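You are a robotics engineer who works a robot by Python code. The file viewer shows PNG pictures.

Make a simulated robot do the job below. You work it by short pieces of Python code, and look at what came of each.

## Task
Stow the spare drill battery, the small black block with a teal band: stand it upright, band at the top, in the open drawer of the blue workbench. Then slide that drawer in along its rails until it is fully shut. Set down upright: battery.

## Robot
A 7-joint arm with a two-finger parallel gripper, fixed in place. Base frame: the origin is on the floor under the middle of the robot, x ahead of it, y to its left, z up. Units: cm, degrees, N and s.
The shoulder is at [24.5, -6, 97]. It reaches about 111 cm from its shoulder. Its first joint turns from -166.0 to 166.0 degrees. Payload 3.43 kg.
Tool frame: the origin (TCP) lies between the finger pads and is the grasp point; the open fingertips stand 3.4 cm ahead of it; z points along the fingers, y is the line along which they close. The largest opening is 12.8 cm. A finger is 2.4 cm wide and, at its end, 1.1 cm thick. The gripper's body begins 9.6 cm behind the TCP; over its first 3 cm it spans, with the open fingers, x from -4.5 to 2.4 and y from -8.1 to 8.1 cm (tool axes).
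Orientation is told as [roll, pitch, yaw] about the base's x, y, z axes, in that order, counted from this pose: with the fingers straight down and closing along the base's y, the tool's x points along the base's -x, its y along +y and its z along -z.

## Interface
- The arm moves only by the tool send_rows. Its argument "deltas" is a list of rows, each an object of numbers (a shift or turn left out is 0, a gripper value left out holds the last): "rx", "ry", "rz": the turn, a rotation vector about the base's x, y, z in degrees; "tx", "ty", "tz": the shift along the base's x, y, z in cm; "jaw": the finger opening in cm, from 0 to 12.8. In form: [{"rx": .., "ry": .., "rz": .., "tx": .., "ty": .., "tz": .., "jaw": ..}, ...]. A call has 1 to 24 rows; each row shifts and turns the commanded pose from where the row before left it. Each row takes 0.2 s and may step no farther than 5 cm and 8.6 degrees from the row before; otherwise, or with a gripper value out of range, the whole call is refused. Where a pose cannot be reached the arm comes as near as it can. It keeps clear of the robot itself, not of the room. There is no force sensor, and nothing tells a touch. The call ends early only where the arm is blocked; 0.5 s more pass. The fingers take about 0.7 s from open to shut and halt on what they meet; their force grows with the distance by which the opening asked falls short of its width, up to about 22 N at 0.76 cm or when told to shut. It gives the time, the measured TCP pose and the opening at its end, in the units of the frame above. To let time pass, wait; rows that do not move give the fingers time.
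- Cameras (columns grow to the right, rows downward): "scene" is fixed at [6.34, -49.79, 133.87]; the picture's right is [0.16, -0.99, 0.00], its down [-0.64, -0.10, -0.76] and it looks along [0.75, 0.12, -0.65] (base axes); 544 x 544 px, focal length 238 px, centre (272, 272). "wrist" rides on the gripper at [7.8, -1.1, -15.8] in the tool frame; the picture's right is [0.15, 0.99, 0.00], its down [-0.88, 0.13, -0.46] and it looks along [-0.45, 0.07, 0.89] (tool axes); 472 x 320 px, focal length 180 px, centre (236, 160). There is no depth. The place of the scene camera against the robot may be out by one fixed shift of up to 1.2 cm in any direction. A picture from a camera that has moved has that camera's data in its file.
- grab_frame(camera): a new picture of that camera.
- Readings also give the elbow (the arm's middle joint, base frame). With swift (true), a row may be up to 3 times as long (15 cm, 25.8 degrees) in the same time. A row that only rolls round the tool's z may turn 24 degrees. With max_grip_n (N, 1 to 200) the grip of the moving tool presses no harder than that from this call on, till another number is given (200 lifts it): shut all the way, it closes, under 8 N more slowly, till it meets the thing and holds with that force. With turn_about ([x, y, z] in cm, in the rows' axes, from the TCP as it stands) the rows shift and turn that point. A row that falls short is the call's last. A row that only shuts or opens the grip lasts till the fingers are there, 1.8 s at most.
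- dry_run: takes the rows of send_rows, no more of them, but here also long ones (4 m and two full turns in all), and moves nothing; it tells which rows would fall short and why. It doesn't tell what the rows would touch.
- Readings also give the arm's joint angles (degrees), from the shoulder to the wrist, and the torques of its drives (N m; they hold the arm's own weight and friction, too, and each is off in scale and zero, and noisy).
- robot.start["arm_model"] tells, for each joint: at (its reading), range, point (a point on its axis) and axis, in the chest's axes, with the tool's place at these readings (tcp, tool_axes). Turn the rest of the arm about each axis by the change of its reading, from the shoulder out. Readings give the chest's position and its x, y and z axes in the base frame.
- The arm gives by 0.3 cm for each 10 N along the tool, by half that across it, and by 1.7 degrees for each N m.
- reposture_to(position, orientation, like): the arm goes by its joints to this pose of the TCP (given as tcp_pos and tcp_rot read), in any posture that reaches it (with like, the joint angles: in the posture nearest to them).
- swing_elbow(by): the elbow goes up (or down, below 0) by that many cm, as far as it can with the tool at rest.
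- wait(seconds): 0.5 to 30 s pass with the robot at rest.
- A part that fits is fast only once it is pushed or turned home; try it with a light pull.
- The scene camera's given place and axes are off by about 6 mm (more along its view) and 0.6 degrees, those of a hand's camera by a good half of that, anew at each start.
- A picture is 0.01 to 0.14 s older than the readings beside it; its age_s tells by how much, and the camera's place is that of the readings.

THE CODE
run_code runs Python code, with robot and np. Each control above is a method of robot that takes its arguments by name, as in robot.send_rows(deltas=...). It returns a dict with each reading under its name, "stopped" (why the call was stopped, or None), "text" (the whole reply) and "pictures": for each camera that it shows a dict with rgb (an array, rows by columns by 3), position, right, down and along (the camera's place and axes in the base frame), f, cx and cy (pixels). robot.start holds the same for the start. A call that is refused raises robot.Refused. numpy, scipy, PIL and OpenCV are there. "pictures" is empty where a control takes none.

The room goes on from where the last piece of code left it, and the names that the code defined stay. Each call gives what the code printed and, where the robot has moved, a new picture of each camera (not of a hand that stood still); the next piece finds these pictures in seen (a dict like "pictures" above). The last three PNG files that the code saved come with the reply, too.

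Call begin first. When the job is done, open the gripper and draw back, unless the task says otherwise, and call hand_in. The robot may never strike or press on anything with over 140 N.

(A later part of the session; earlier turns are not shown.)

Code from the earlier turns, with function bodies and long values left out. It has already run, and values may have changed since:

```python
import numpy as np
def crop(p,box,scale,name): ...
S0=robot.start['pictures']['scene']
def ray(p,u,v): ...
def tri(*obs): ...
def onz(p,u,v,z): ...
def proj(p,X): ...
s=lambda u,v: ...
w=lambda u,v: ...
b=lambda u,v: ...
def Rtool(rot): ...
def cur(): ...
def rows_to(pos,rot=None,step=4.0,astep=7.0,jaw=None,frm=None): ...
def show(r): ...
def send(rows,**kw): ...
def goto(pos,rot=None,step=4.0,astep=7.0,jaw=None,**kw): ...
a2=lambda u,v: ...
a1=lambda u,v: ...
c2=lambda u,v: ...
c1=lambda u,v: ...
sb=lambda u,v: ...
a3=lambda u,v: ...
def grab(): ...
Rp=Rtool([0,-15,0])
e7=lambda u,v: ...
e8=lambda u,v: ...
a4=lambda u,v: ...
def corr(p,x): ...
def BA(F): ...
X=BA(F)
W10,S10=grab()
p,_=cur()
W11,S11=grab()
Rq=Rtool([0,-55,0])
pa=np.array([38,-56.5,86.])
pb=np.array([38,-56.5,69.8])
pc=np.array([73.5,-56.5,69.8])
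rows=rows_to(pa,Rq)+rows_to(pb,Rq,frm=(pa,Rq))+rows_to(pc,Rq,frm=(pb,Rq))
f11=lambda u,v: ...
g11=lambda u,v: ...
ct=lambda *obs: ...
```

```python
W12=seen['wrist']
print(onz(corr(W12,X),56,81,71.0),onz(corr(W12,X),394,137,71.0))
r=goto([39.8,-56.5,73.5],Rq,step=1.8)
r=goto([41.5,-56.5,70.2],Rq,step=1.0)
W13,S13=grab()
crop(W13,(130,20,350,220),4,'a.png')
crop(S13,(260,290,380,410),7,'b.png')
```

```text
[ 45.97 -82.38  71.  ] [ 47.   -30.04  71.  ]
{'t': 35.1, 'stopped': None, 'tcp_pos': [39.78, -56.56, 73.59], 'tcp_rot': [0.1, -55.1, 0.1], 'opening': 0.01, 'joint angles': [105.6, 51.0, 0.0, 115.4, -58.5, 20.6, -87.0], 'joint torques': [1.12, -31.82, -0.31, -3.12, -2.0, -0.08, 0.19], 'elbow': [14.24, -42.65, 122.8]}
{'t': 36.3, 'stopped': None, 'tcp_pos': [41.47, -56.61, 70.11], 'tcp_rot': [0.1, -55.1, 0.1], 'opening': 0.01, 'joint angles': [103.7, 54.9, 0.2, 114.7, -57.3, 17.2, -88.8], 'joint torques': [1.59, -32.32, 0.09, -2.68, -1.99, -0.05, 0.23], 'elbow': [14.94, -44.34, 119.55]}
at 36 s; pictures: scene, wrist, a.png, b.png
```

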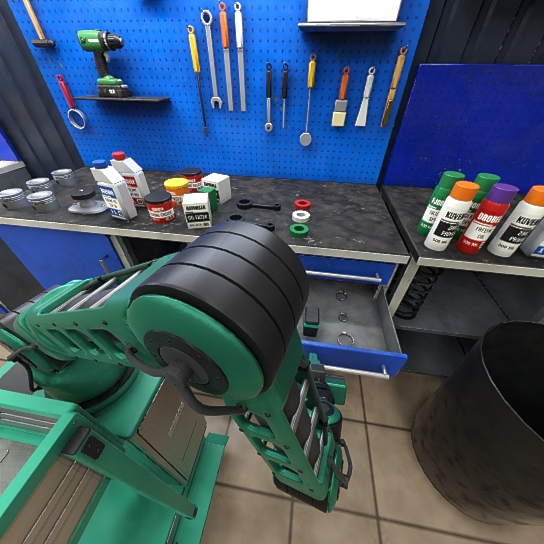

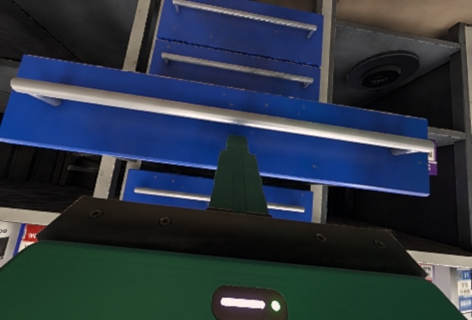

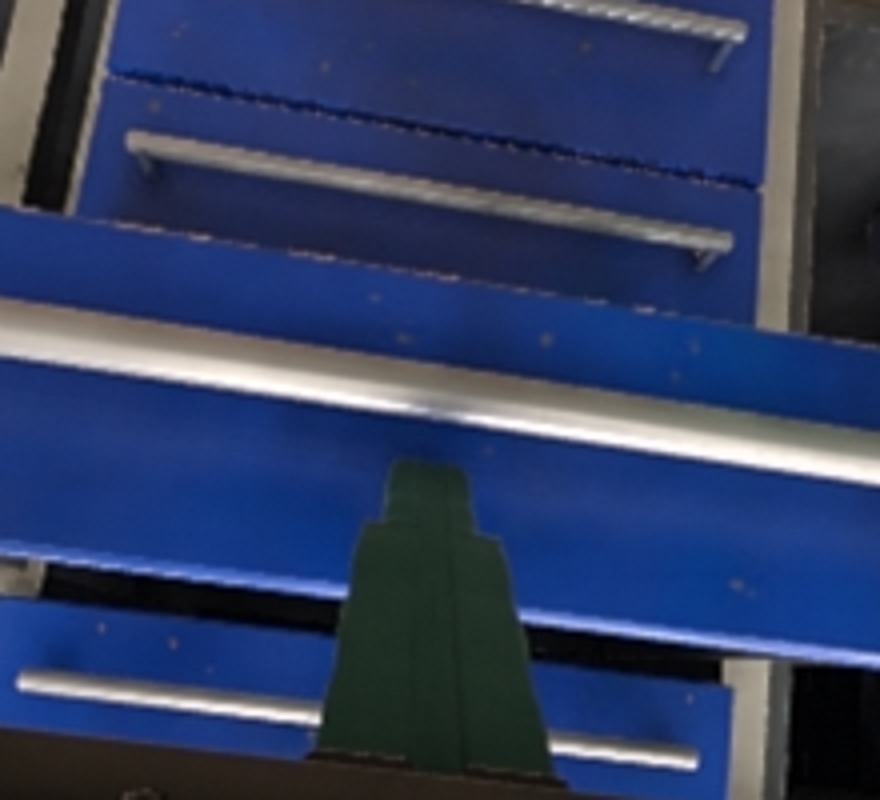

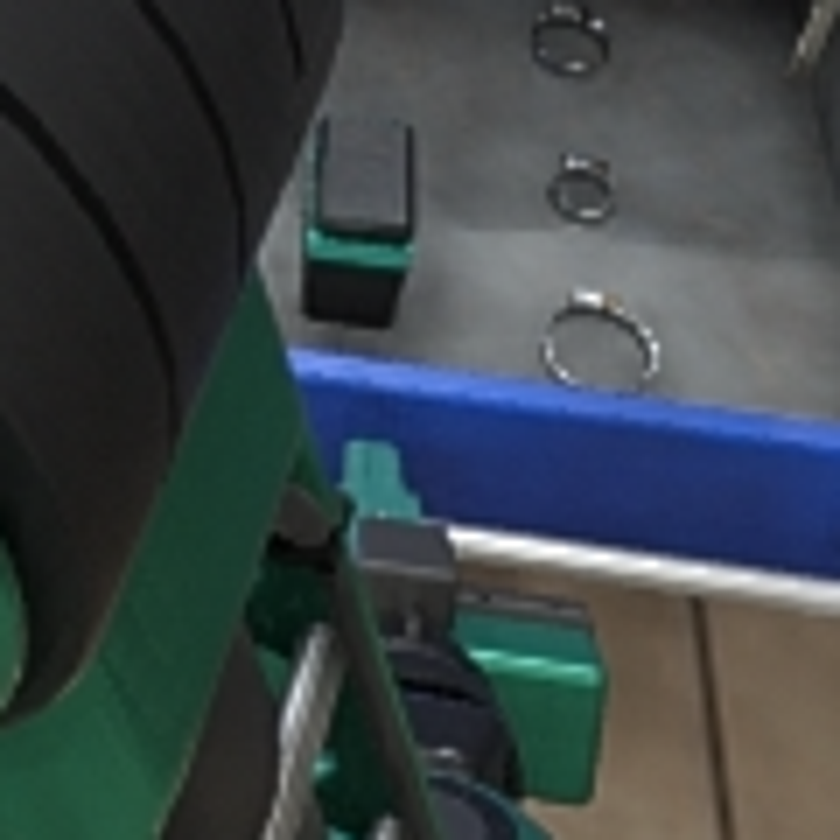

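```python
r=send([{'tx':0.3}]*6)
r=send([{'tx':0.4}]*8)
W14,S14=grab()
crop(S14,(240,250,420,400),6,'b.png')
```

```text
{'t': 37.9, 'stopped': None, 'tcp_pos': [43.26, -56.76, 70.13], 'tcp_rot': [0.3, -55.0, 0.0], 'opening': 0.01, 'joint angles': [102.2, 54.7, 0.9, 114.9, -56.5, 15.7, -87.8], 'joint torques': [0.09, -32.68, 1.64, -3.28, -2.69, -0.42, 0.25], 'elbow': [16.22, -44.82, 120.17]}
{'t': 39.9, 'stopped': None, 'tcp_pos': [46.39, -56.5, 70.13], 'tcp_rot': [0.2, -54.9, -0.1], 'opening': 0.01, 'joint angles': [99.4, 54.5, 2.2, 115.2, -55.2, 12.9, -86.1], 'joint torques': [0.51, -31.82, 1.9, -3.44, -2.69, -0.39, 0.22], 'elbow': [18.2, -45.04, 120.13]}
at 40 s; pictures: scene, wrist, b.png
```

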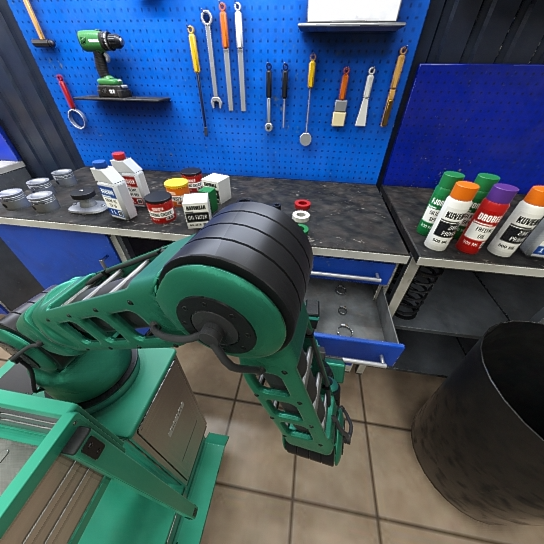

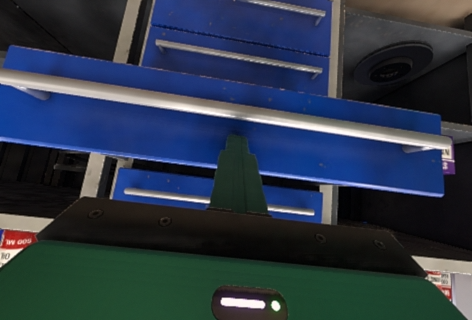

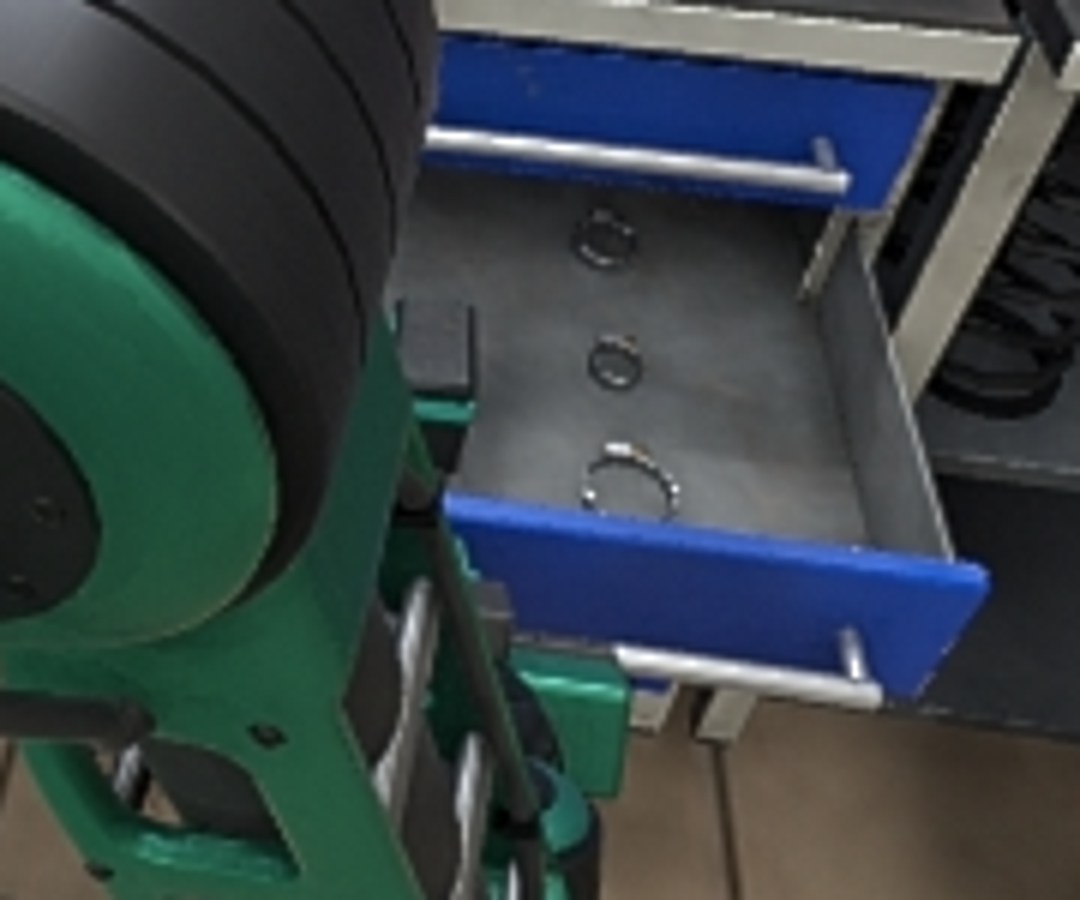

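```python
for i in range(3):
    r=send([{'tx':0.4}]*10)
    if r['stopped'] or r['joint torques'][0]<-3.5: print('resistance');break
W15,S15=grab()
crop(S15,(240,230,420,380),6,'b.png')
```

```text
{'t': 42.3, 'stopped': None, 'tcp_pos': [50.46, -56.47, 70.21], 'tcp_rot': [0.2, -55.2, 0.1], 'opening': 0.01, 'joint angles': [96.0, 54.5, 3.8, 115.2, -53.6, 9.5, -83.7], 'joint torques': [0.43, -32.33, 2.16, -2.92, -2.89, -0.26, 0.16], 'elbow': [20.63, -45.62, 119.82]}
{'t': 44.7, 'stopped': None, 'tcp_pos': [54.45, -56.76, 70.11], 'tcp_rot': [0.1, -55.2, 0.1], 'opening': 0.01, 'joint angles': [93.2, 54.8, 6.3, 114.3, -51.3, 6.8, -81.2], 'joint torques': [0.44, -31.09, 2.06, -3.37, -2.17, -0.41, 0.23], 'elbow': [22.73, -45.58, 120.05]}
{'t': 47.0, 'stopped': None, 'tcp_pos': [58.52, -56.71, 70.1], 'tcp_rot': [0.0, -55.0, 0.0], 'opening': 0.01, 'joint angles': [89.7, 55.0, 7.9, 113.2, -49.3, 3.9, -78.1], 'joint torques': [-0.39, -31.87, 3.35, -2.69, -2.74, -0.1, 0.22], 'elbow': [25.21, -45.51, 119.67]}
at 47 s; pictures: scene, wrist, b.png
```

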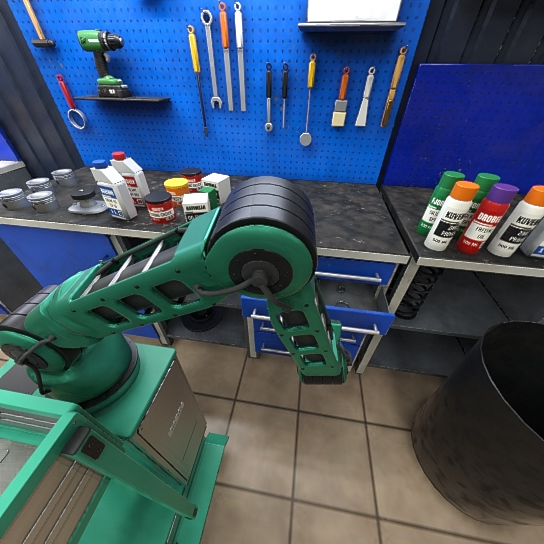

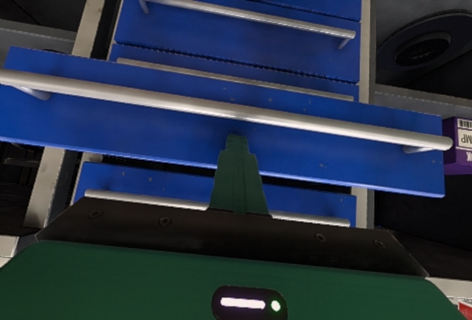

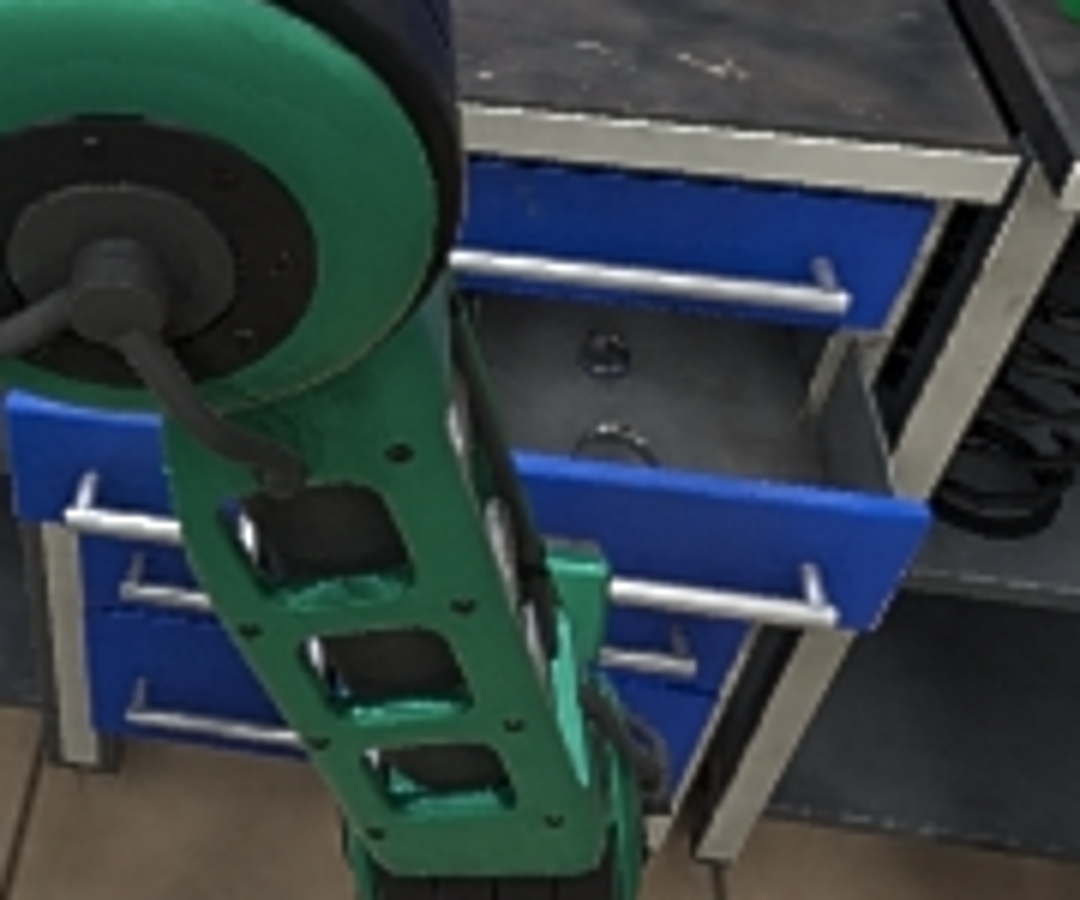

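```python
PUSH=cur()[0].copy()
r=goto(PUSH+[-3,0,2.5],Rq,step=1.0)
r=goto([55,-56.5,84],Rtool([0,-35,0]),step=2.5,astep=4,jaw=8)
W16,S16=grab()
crop(W16,(130,20,350,220),4,'a.png')
crop(S16,(240,230,420,380),6,'b.png')
```

```text
{'t': 48.3, 'stopped': None, 'tcp_pos': [55.54, -56.57, 72.67], 'tcp_rot': [0.0, -55.1, 0.0], 'opening': 0.01, 'joint angles': [92.2, 51.8, 6.6, 115.1, -51.2, 6.9, -78.6], 'joint torques': [2.22, -31.18, 0.72, -3.65, -2.14, -0.1, 0.16], 'elbow': [23.59, -44.36, 122.04]}
{'t': 49.9, 'stopped': None, 'tcp_pos': [55.05, -56.5, 83.95], 'tcp_rot': [0.0, -34.9, -0.2], 'opening': 8.02, 'joint angles': [83.3, 30.4, 5.4, 114.6, -35.2, 22.7, -61.0], 'joint torques': [1.65, -28.15, -0.92, -7.01, -1.1, -0.24, 0.24], 'elbow': [27.81, -32.22, 134.06]}
at 50 s; pictures: scene, wrist, a.png, b.png
```

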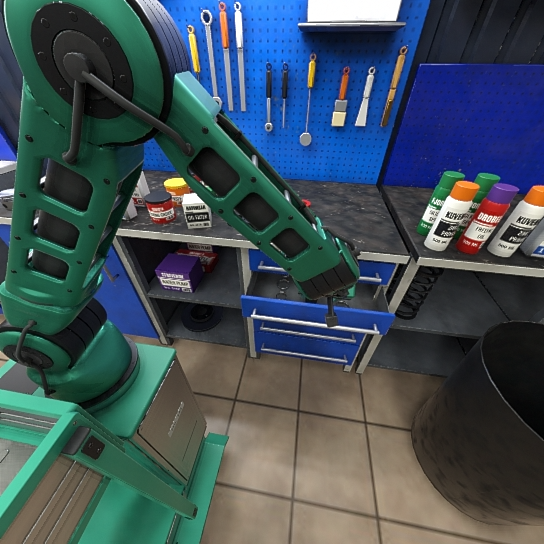

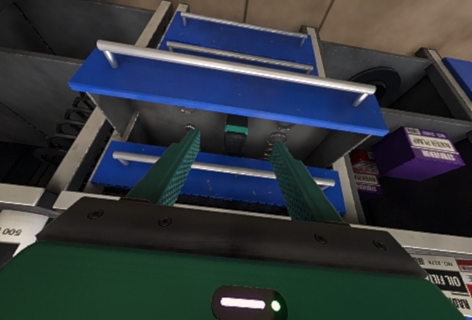

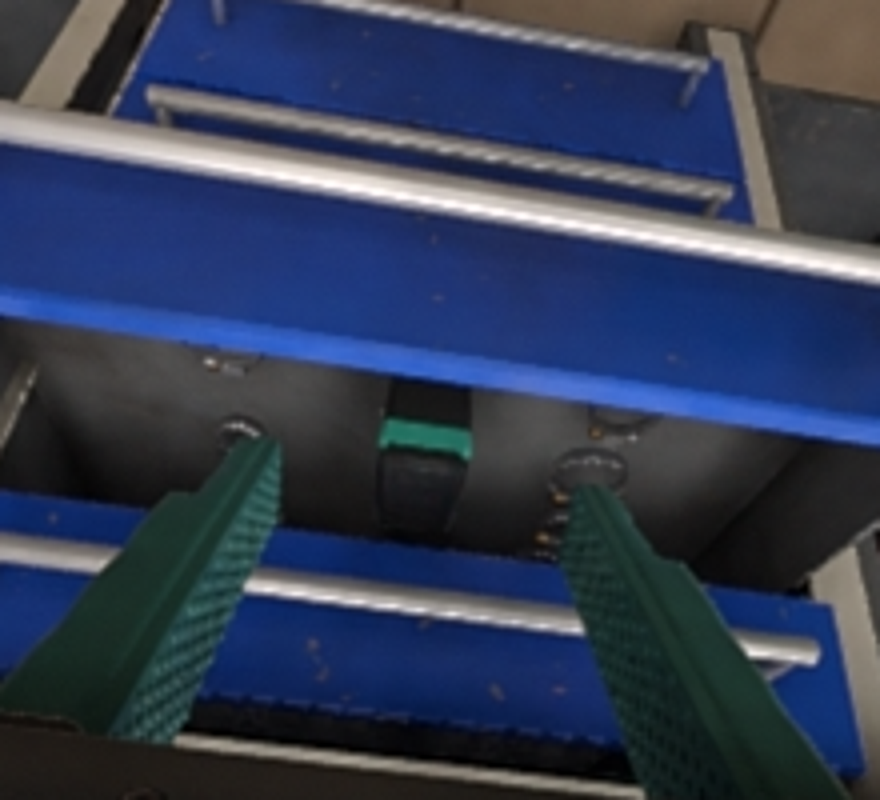

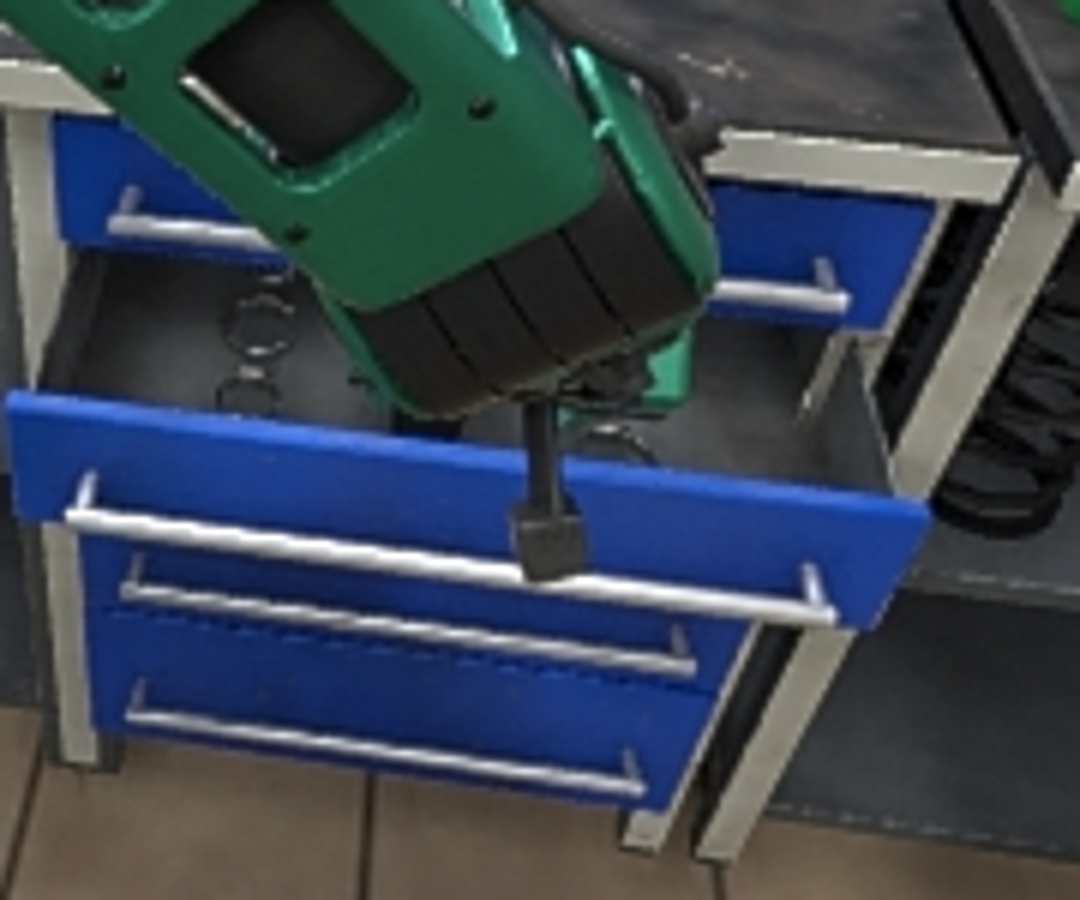

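```python
r=goto(PUSH+[-3.5,0,3],Rq,step=2.0,astep=4,jaw=0)
r=goto([57.5,-56.6,70.15],Rq,step=1.0)
print(robot.dry_run(deltas=[{'tx':4.0}]*4)['text'])
r=send([{'tx':0.3}]*6)
for i in range(3):
    r=send([{'tx':0.4}]*9)
    if r['stopped'] or r['joint torques'][0]<-3.5: print('resistance');break
W17,S17=grab()
crop(S17,(240,230,420,380),6,'b.png')
```

```text
{'t': 51.6, 'stopped': None, 'tcp_pos': [55.04, -56.68, 73.2], 'tcp_rot': [0.4, -55.0, -0.1], 'opening': 0.0, 'joint angles': [92.6, 51.2, 6.2, 115.1, -51.8, 7.9, -78.4], 'joint torques': [0.29, -33.41, 1.67, -3.4, -2.13, -0.23, 0.19], 'elbow': [23.12, -43.93, 122.45]}
{'t': 52.8, 'stopped': None, 'tcp_pos': [57.74, -56.63, 70.07], 'tcp_rot': [-0.3, -55.3, 0.1], 'opening': 0.0, 'joint angles': [90.0, 55.1, 6.9, 113.5, -50.3, 3.9, -78.9], 'joint torques': [1.66, -32.75, 1.24, -2.94, -1.99, -0.26, 0.25], 'elbow': [24.98, -45.57, 119.72]}
every row is in reach
{'t': 54.3, 'stopped': None, 'tcp_pos': [59.14, -56.7, 70.09], 'tcp_rot': [-0.3, -54.9, 0.1], 'opening': 0.0, 'joint angles': [89.0, 55.0, 8.2, 112.9, -48.7, 3.2, -77.6], 'joint torques': [-0.64, -32.78, 3.73, -3.41, -2.68, -0.38, 0.24], 'elbow': [25.93, -45.8, 119.71]}
{'t': 56.5, 'stopped': None, 'tcp_pos': [62.78, -56.72, 70.07], 'tcp_rot': [-0.4, -55.0, 0.1], 'opening': 0.0, 'joint angles': [86.0, 55.6, 9.5, 111.2, -47.0, 1.2, -74.7], 'joint torques': [-0.42, -33.08, 3.28, -3.4, -2.59, -0.31, 0.22], 'elbow': [28.01, -45.93, 119.6]}
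{'t': 58.7, 'stopped': None, 'tcp_pos': [66.44, -56.73, 69.97], 'tcp_rot': [-0.4, -55.0, 0.0], 'opening': 0.0, 'joint angles': [82.7, 55.9, 10.8, 109.3, -44.8, -0.6, -71.4], 'joint torques': [-0.4, -32.65, 3.83, -4.22, -2.57, -0.37, 0.19], 'elbow': [30.63, -45.39, 119.47]}
{'t': 60.8, 'stopped': None, 'tcp_pos': [70.04, -56.7, 70.08], 'tcp_rot': [-0.4, -55.0, 0.1], 'opening': 0.0, 'joint angles': [79.7, 56.6, 12.0, 106.7, -42.8, -1.6, -68.2], 'joint torques': [-0.12, -34.28, 3.85, -5.01, -2.41, -0.89, 0.2], 'elbow': [32.68, -45.41, 118.68]}
at 61 s; pictures: scene, wrist, b.png
```

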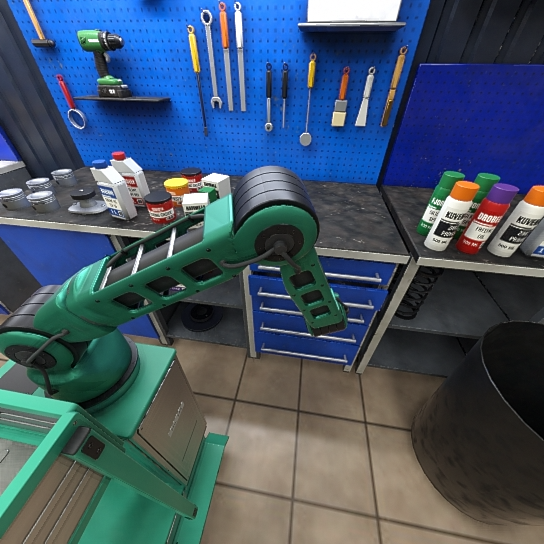

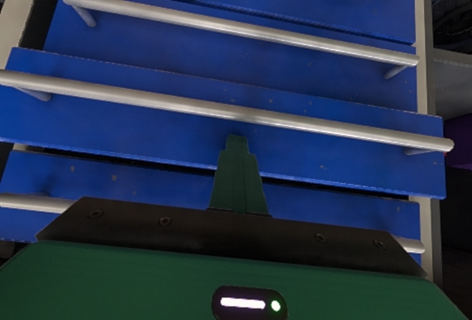

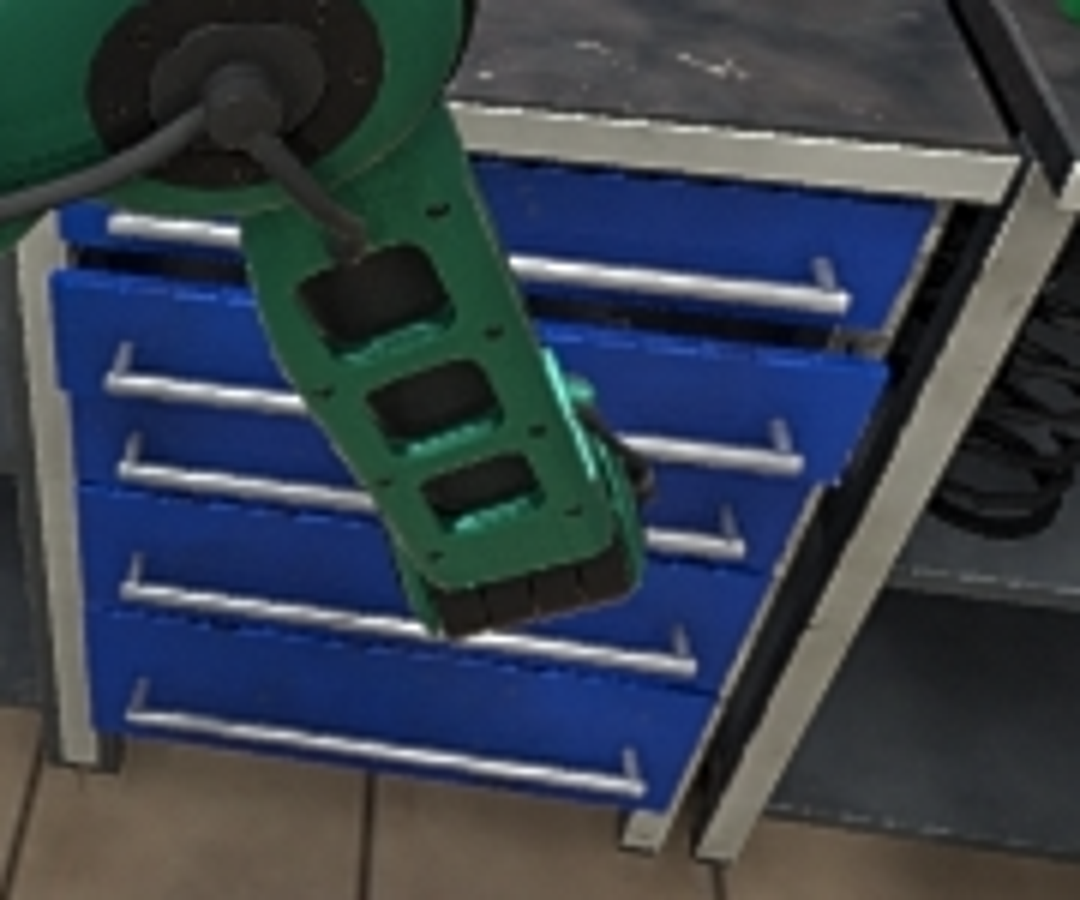

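```python
for i in range(15):
    r=send([{'tx':0.25},{}])
    if r['stopped'] or r['joint torques'][0]<-4.0 or r['joint torques'][2]>8.5: print('resistance');break
W18,S18=grab()
crop(S18,(240,230,420,380),6,'b.png')
```

```text
{'t': 61.4, 'stopped': None, 'tcp_pos': [70.29, -56.69, 70.01], 'tcp_rot': [-0.4, -55.0, 0.1], 'opening': 0.0, 'joint angles': [80.0, 56.7, 13.0, 106.7, -41.9, -1.6, -68.3], 'joint torques': [-0.18, -33.75, 4.22, -5.3, -2.43, -0.62, 0.27], 'elbow': [32.33, -45.41, 118.71]}
{'t': 62.2, 'stopped': None, 'tcp_pos': [70.58, -56.73, 69.98], 'tcp_rot': [-0.4, -55.0, 0.1], 'opening': 0.0, 'joint angles': [79.8, 56.8, 13.1, 106.4, -41.8, -1.6, -68.1], 'joint torques': [0.48, -33.77, 3.74, -5.37, -2.47, -0.64, 0.23], 'elbow': [32.42, -45.54, 118.93]}
{'t': 62.7, 'stopped': None, 'tcp_pos': [70.83, -56.66, 70.04], 'tcp_rot': [-0.3, -55.0, 0.1], 'opening': 0.0, 'joint angles': [79.6, 56.8, 13.1, 106.1, -41.7, -1.5, -67.8], 'joint torques': [0.78, -33.95, 3.33, -5.68, -2.24, -0.79, 0.27], 'elbow': [32.51, -45.59, 118.49]}
{'t': 63.2, 'stopped': None, 'tcp_pos': [71.18, -56.81, 69.94], 'tcp_rot': [-0.4, -54.9, 0.1], 'opening': 0.0, 'joint angles': [79.4, 56.9, 13.2, 106.0, -41.5, -1.8, -67.6], 'joint torques': [-0.14, -33.72, 4.23, -4.8, -2.5, -0.6, 0.24], 'elbow': [32.78, -45.24, 118.57]}
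{'t': 63.6, 'stopped': None, 'tcp_pos': [71.27, -56.75, 69.91], 'tcp_rot': [-0.4, -54.9, 0.1], 'opening': 0.0, 'joint angles': [79.2, 56.9, 13.3, 105.9, -41.4, -1.8, -67.4], 'joint torques': [-0.11, -33.62, 4.24, -4.93, -2.47, -0.55, 0.25], 'elbow': [32.87, -45.46, 118.3]}
{'t': 64.2, 'stopped': None, 'tcp_pos': [71.57, -56.77, 70.06], 'tcp_rot': [-0.4, -54.9, 0.1], 'opening': 0.0, 'joint angles': [79.0, 56.9, 13.3, 105.7, -41.3, -1.9, -67.3], 'joint torques': [-0.39, -33.62, 4.35, -5.2, -2.55, -0.5, 0.24], 'elbow': [33.26, -45.81, 118.45]}
{'t': 64.8, 'stopped': None, 'tcp_pos': [71.82, -56.72, 70.06], 'tcp_rot': [-0.4, -54.9, 0.1], 'opening': 0.0, 'joint angles': [78.8, 57.0, 13.4, 105.5, -41.0, -2.0, -67.0], 'joint torques': [-0.77, -33.55, 4.57, -5.11, -2.53, -0.45, 0.24], 'elbow': [33.27, -45.75, 118.39]}
{'t': 65.4, 'stopped': None, 'tcp_pos': [72.09, -56.6, 70.03], 'tcp_rot': [-0.4, -54.9, 0.1], 'opening': 0.0, 'joint angles': [78.6, 57.1, 13.5, 105.3, -40.9, -2.1, -66.8], 'joint torques': [-0.39, -33.44, 4.31, -4.72, -2.5, -0.47, 0.22], 'elbow': [33.34, -45.48, 118.49]}
{'t': 65.9, 'stopped': None, 'tcp_pos': [72.17, -56.77, 70.09], 'tcp_rot': [-0.3, -54.9, 0.1], 'opening': 0.0, 'joint angles': [78.4, 57.0, 13.6, 105.1, -40.7, -2.1, -66.5], 'joint torques': [0.04, -34.69, 4.77, -5.3, -2.95, -0.61, 0.2], 'elbow': [33.71, -45.37, 118.33]}
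{'t': 66.3, 'stopped': None, 'tcp_pos': [72.72, -56.57, 70.04], 'tcp_rot': [-0.2, -55.1, 0.1], 'opening': 0.0, 'joint angles': [78.0, 57.2, 13.7, 104.8, -40.6, -2.2, -66.2], 'joint torques': [2.05, -33.54, 2.4, -4.8, -1.91, -0.47, 0.2], 'elbow': [33.85, -45.31, 118.31]}
{'t': 67.0, 'stopped': None, 'tcp_pos': [73.04, -56.66, 70.02], 'tcp_rot': [-0.2, -55.1, 0.1], 'opening': 0.0, 'joint angles': [77.8, 57.3, 13.8, 104.6, -40.5, -2.2, -66.0], 'joint torques': [1.46, -33.73, 2.68, -4.93, -1.81, -0.37, 0.23], 'elbow': [34.1, -45.29, 118.18]}
{'t': 67.5, 'stopped': None, 'tcp_pos': [73.09, -56.67, 70.03], 'tcp_rot': [-0.2, -55.1, 0.1], 'opening': 0.0, 'joint angles': [77.8, 57.2, 13.8, 104.6, -40.4, -2.2, -65.9], 'joint torques': [0.37, -34.59, 3.89, -5.03, -2.4, -0.57, 0.19], 'elbow': [34.1, -45.29, 118.18]}
{'t': 68.0, 'stopped': None, 'tcp_pos': [73.09, -56.68, 70.04], 'tcp_rot': [-0.1, -54.9, 0.1], 'opening': 0.0, 'joint angles': [77.7, 57.2, 13.8, 104.4, -40.3, -1.9, -65.8], 'joint torques': [-2.28, -34.76, 5.76, -7.5, -2.71, -1.55, 0.28], 'elbow': [34.2, -45.33, 118.4]}
{'t': 68.5, 'stopped': None, 'tcp_pos': [72.99, -56.67, 70.05], 'tcp_rot': [-0.1, -54.8, 0.1], 'opening': 0.0, 'joint angles': [77.6, 57.2, 13.7, 104.4, -40.2, -1.9, -65.6], 'joint torques': [-3.87, -35.2, 7.79, -7.78, -3.39, -1.81, 0.31], 'elbow': [34.14, -45.43, 118.17]}
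{'t': 69.0, 'stopped': None, 'tcp_pos': [72.99, -56.67, 70.06], 'tcp_rot': [-0.1, -54.6, 0.2], 'opening': 0.0, 'joint angles': [77.6, 57.1, 13.7, 104.4, -40.1, -1.8, -65.5], 'joint torques': [-5.87, -35.26, 9.75, -8.21, -4.04, -2.17, 0.3], 'elbow': [34.17, -45.15, 118.66]}
resistance
at 69 s; pictures: scene, wrist, b.png
```

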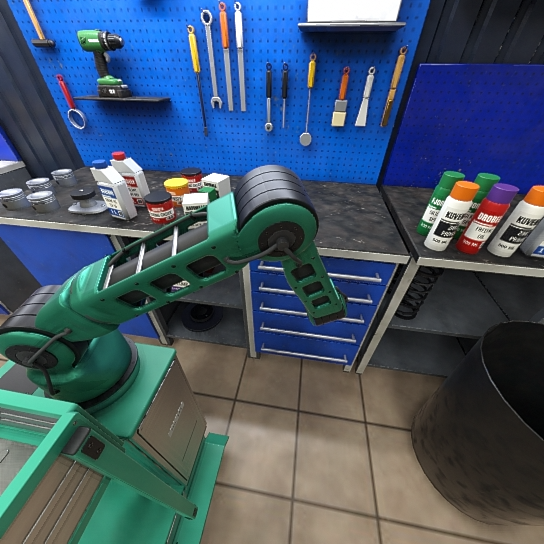

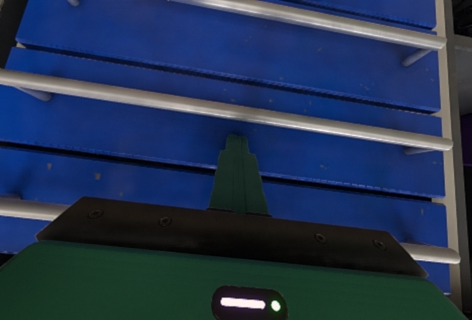

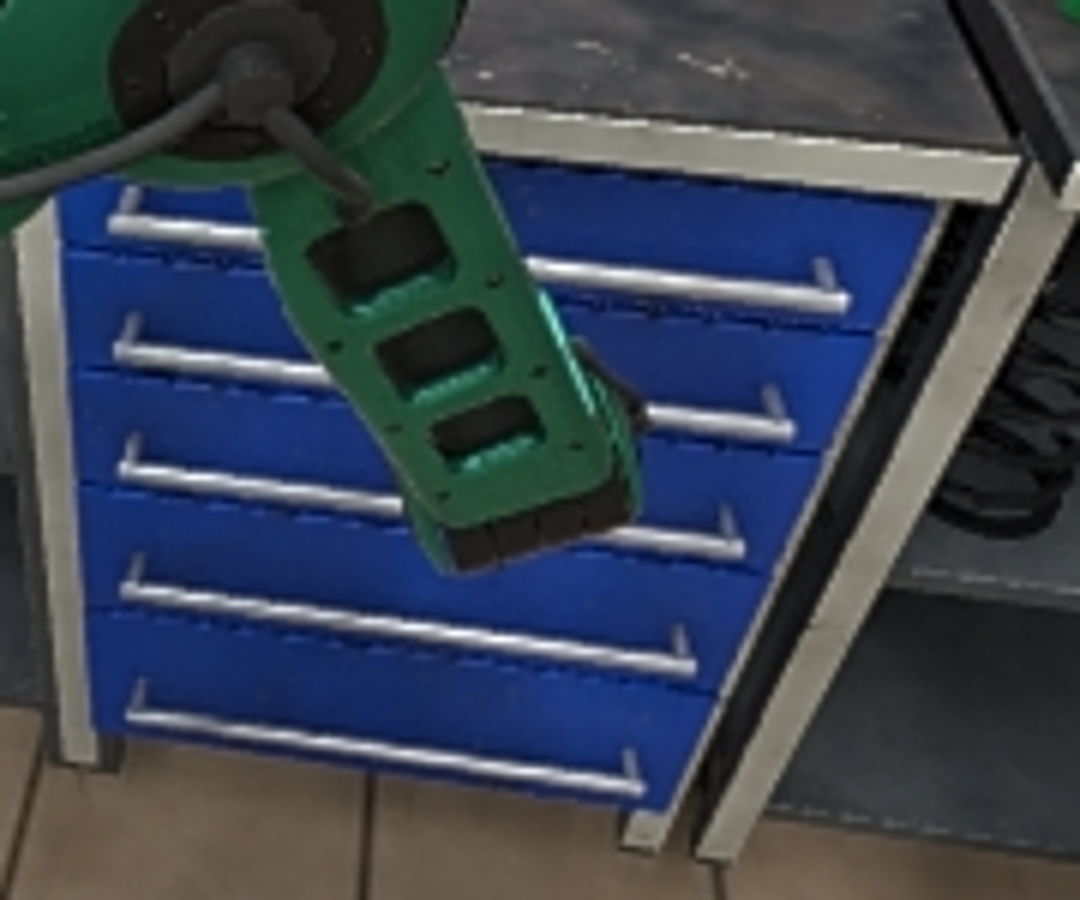

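```python
r=send([{'tx':-0.5}]*3+[{'tx':-1.2,'tz':0.4}]*4)
r=goto([58,-56.5,77],Rq,step=2.0)
r=goto([50,-48,96],Rtool([0,-20,0]),step=3,astep=5,jaw=12.8)
r=goto([44,-30,110],Rtool([0,0,0]),step=3,astep=5,jaw=12.8)
robot.wait(seconds=2)
W19,S19=grab()
crop(S19,(230,220,430,390),5.5,'b.png')
crop(S19,(0,130,544,290),2.5,'c.png')
crop(S0,(0,130,544,290),2.5,'d.png')
```

```text
{'t': 71.0, 'stopped': None, 'tcp_pos': [67.61, -56.76, 71.7], 'tcp_rot': [-0.4, -55.0, 0.0], 'opening': 0.0, 'joint angles': [82.0, 54.3, 11.4, 109.1, -44.2, -0.2, -69.4], 'joint torques': [1.46, -33.22, 2.12, -4.58, -1.89, -0.27, 0.22], 'elbow': [30.78, -44.95, 120.36]}
{'t': 72.6, 'stopped': None, 'tcp_pos': [57.97, -56.35, 76.96], 'tcp_rot': [-0.5, -54.9, 0.6], 'opening': 0.0, 'joint angles': [90.7, 46.7, 8.6, 115.8, -49.7, 7.2, -73.9], 'joint torques': [1.81, -30.25, 1.09, -4.49, -2.1, -0.19, 0.18], 'elbow': [24.83, -41.97, 125.05]}
{'t': 75.2, 'stopped': None, 'tcp_pos': [49.95, -48.15, 95.96], 'tcp_rot': [0.1, -19.9, -0.3], 'opening': 12.76, 'joint angles': [78.6, 9.0, 4.0, 119.4, -26.8, 42.7, -54.5], 'joint torques': [1.89, -18.87, -1.75, -9.02, -0.64, -0.3, 0.14], 'elbow': [26.9, -16.86, 141.26]}
{'t': 77.2, 'stopped': None, 'tcp_pos': [44.21, -30.16, 110.09], 'tcp_rot': [0.0, -0.4, -0.1], 'opening': 12.76, 'joint angles': [73.0, -18.7, 10.7, 122.4, -16.9, 74.8, -46.5], 'joint torques': [1.02, -5.68, -2.94, -10.86, 0.05, 0.07, 0.25], 'elbow': [21.96, 4.43, 141.56]}
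at 79 s; pictures: scene, wrist, b.png, c.png, d.png
```

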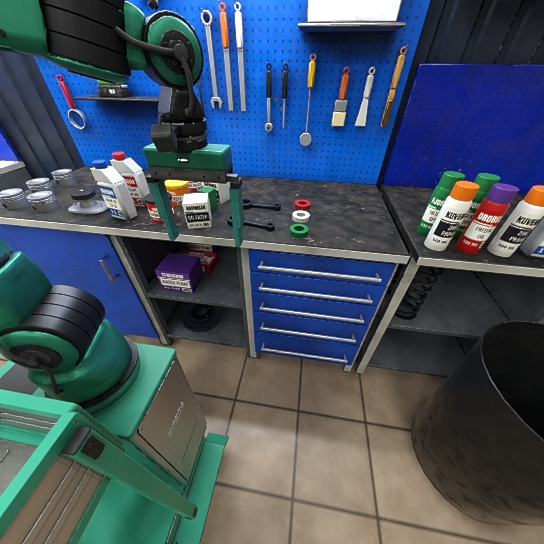

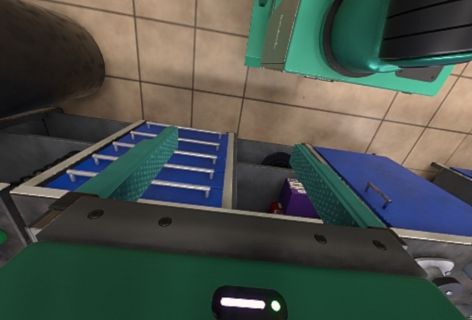

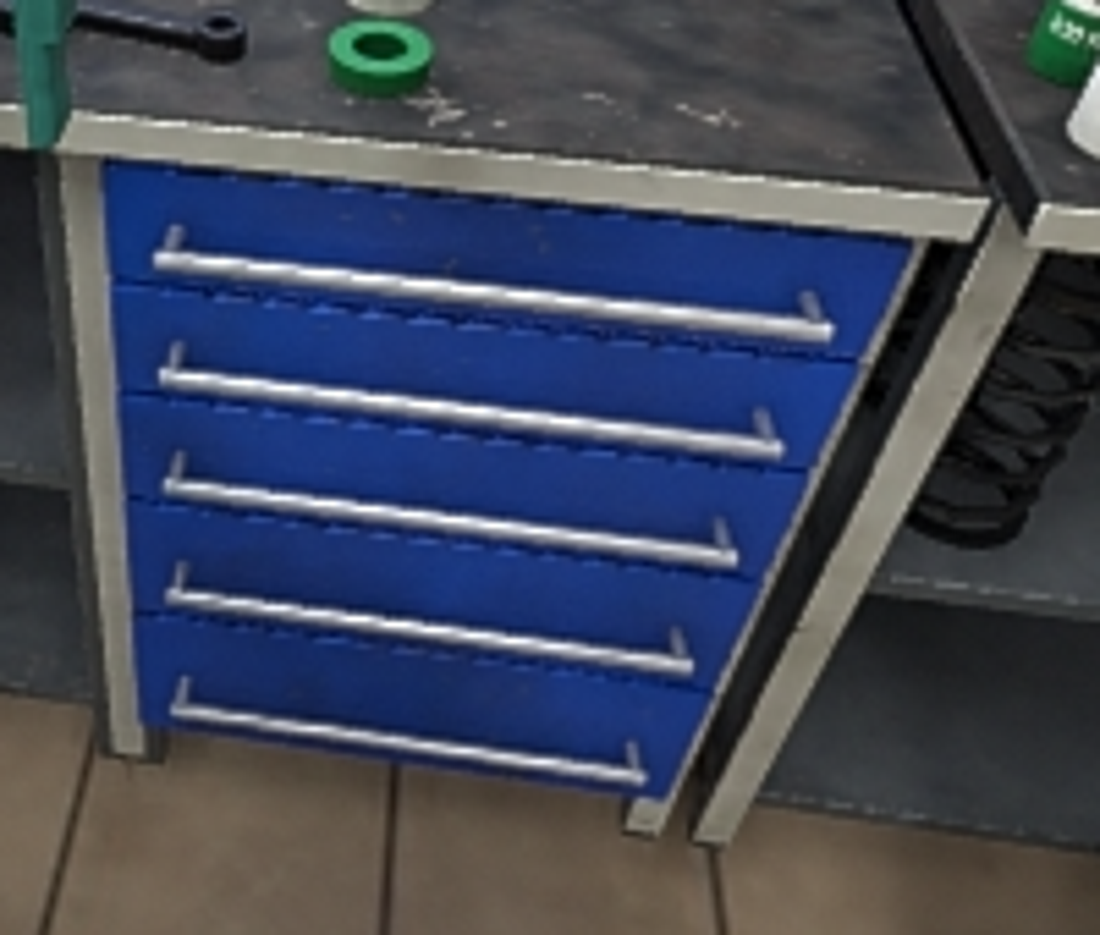

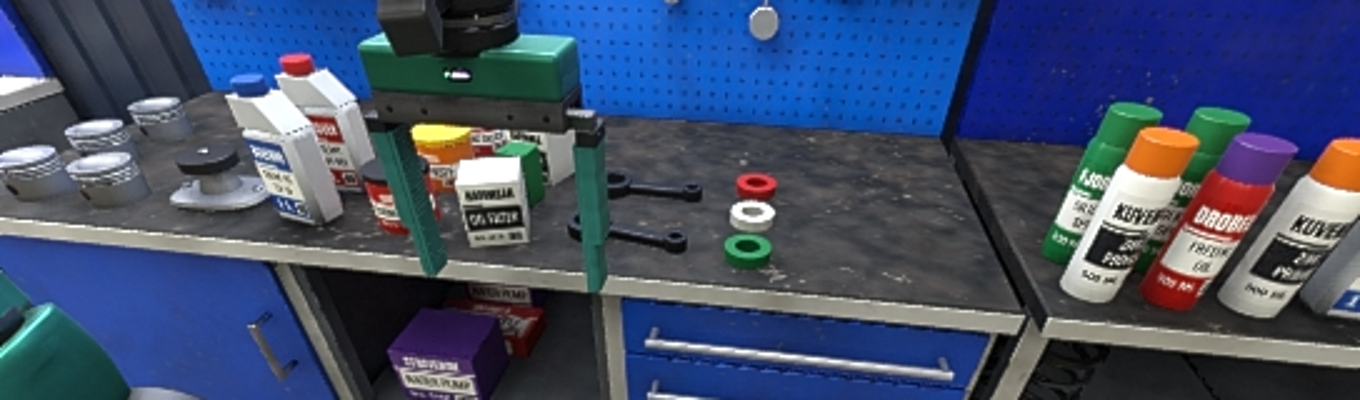

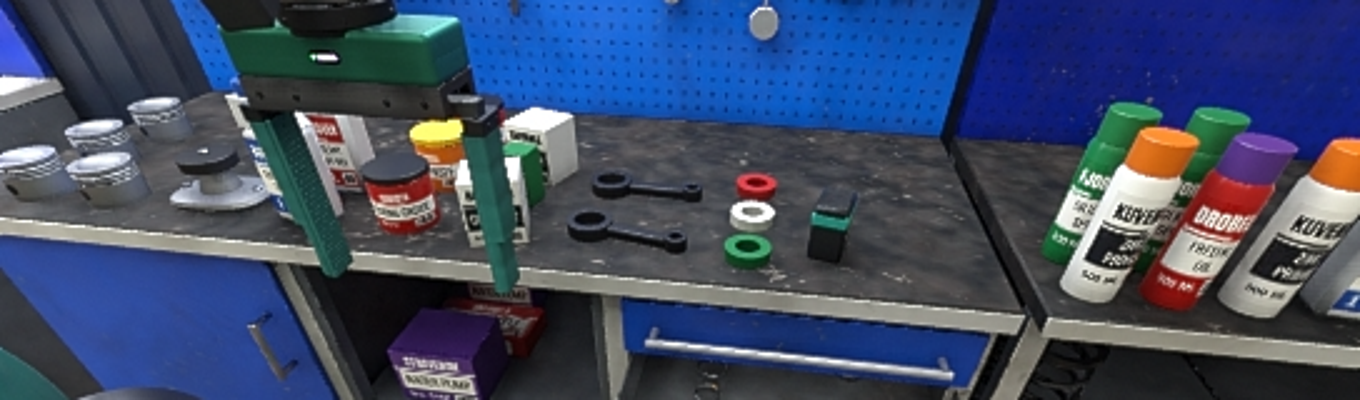

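Request:
hand_in()

```text
Handed in.
```

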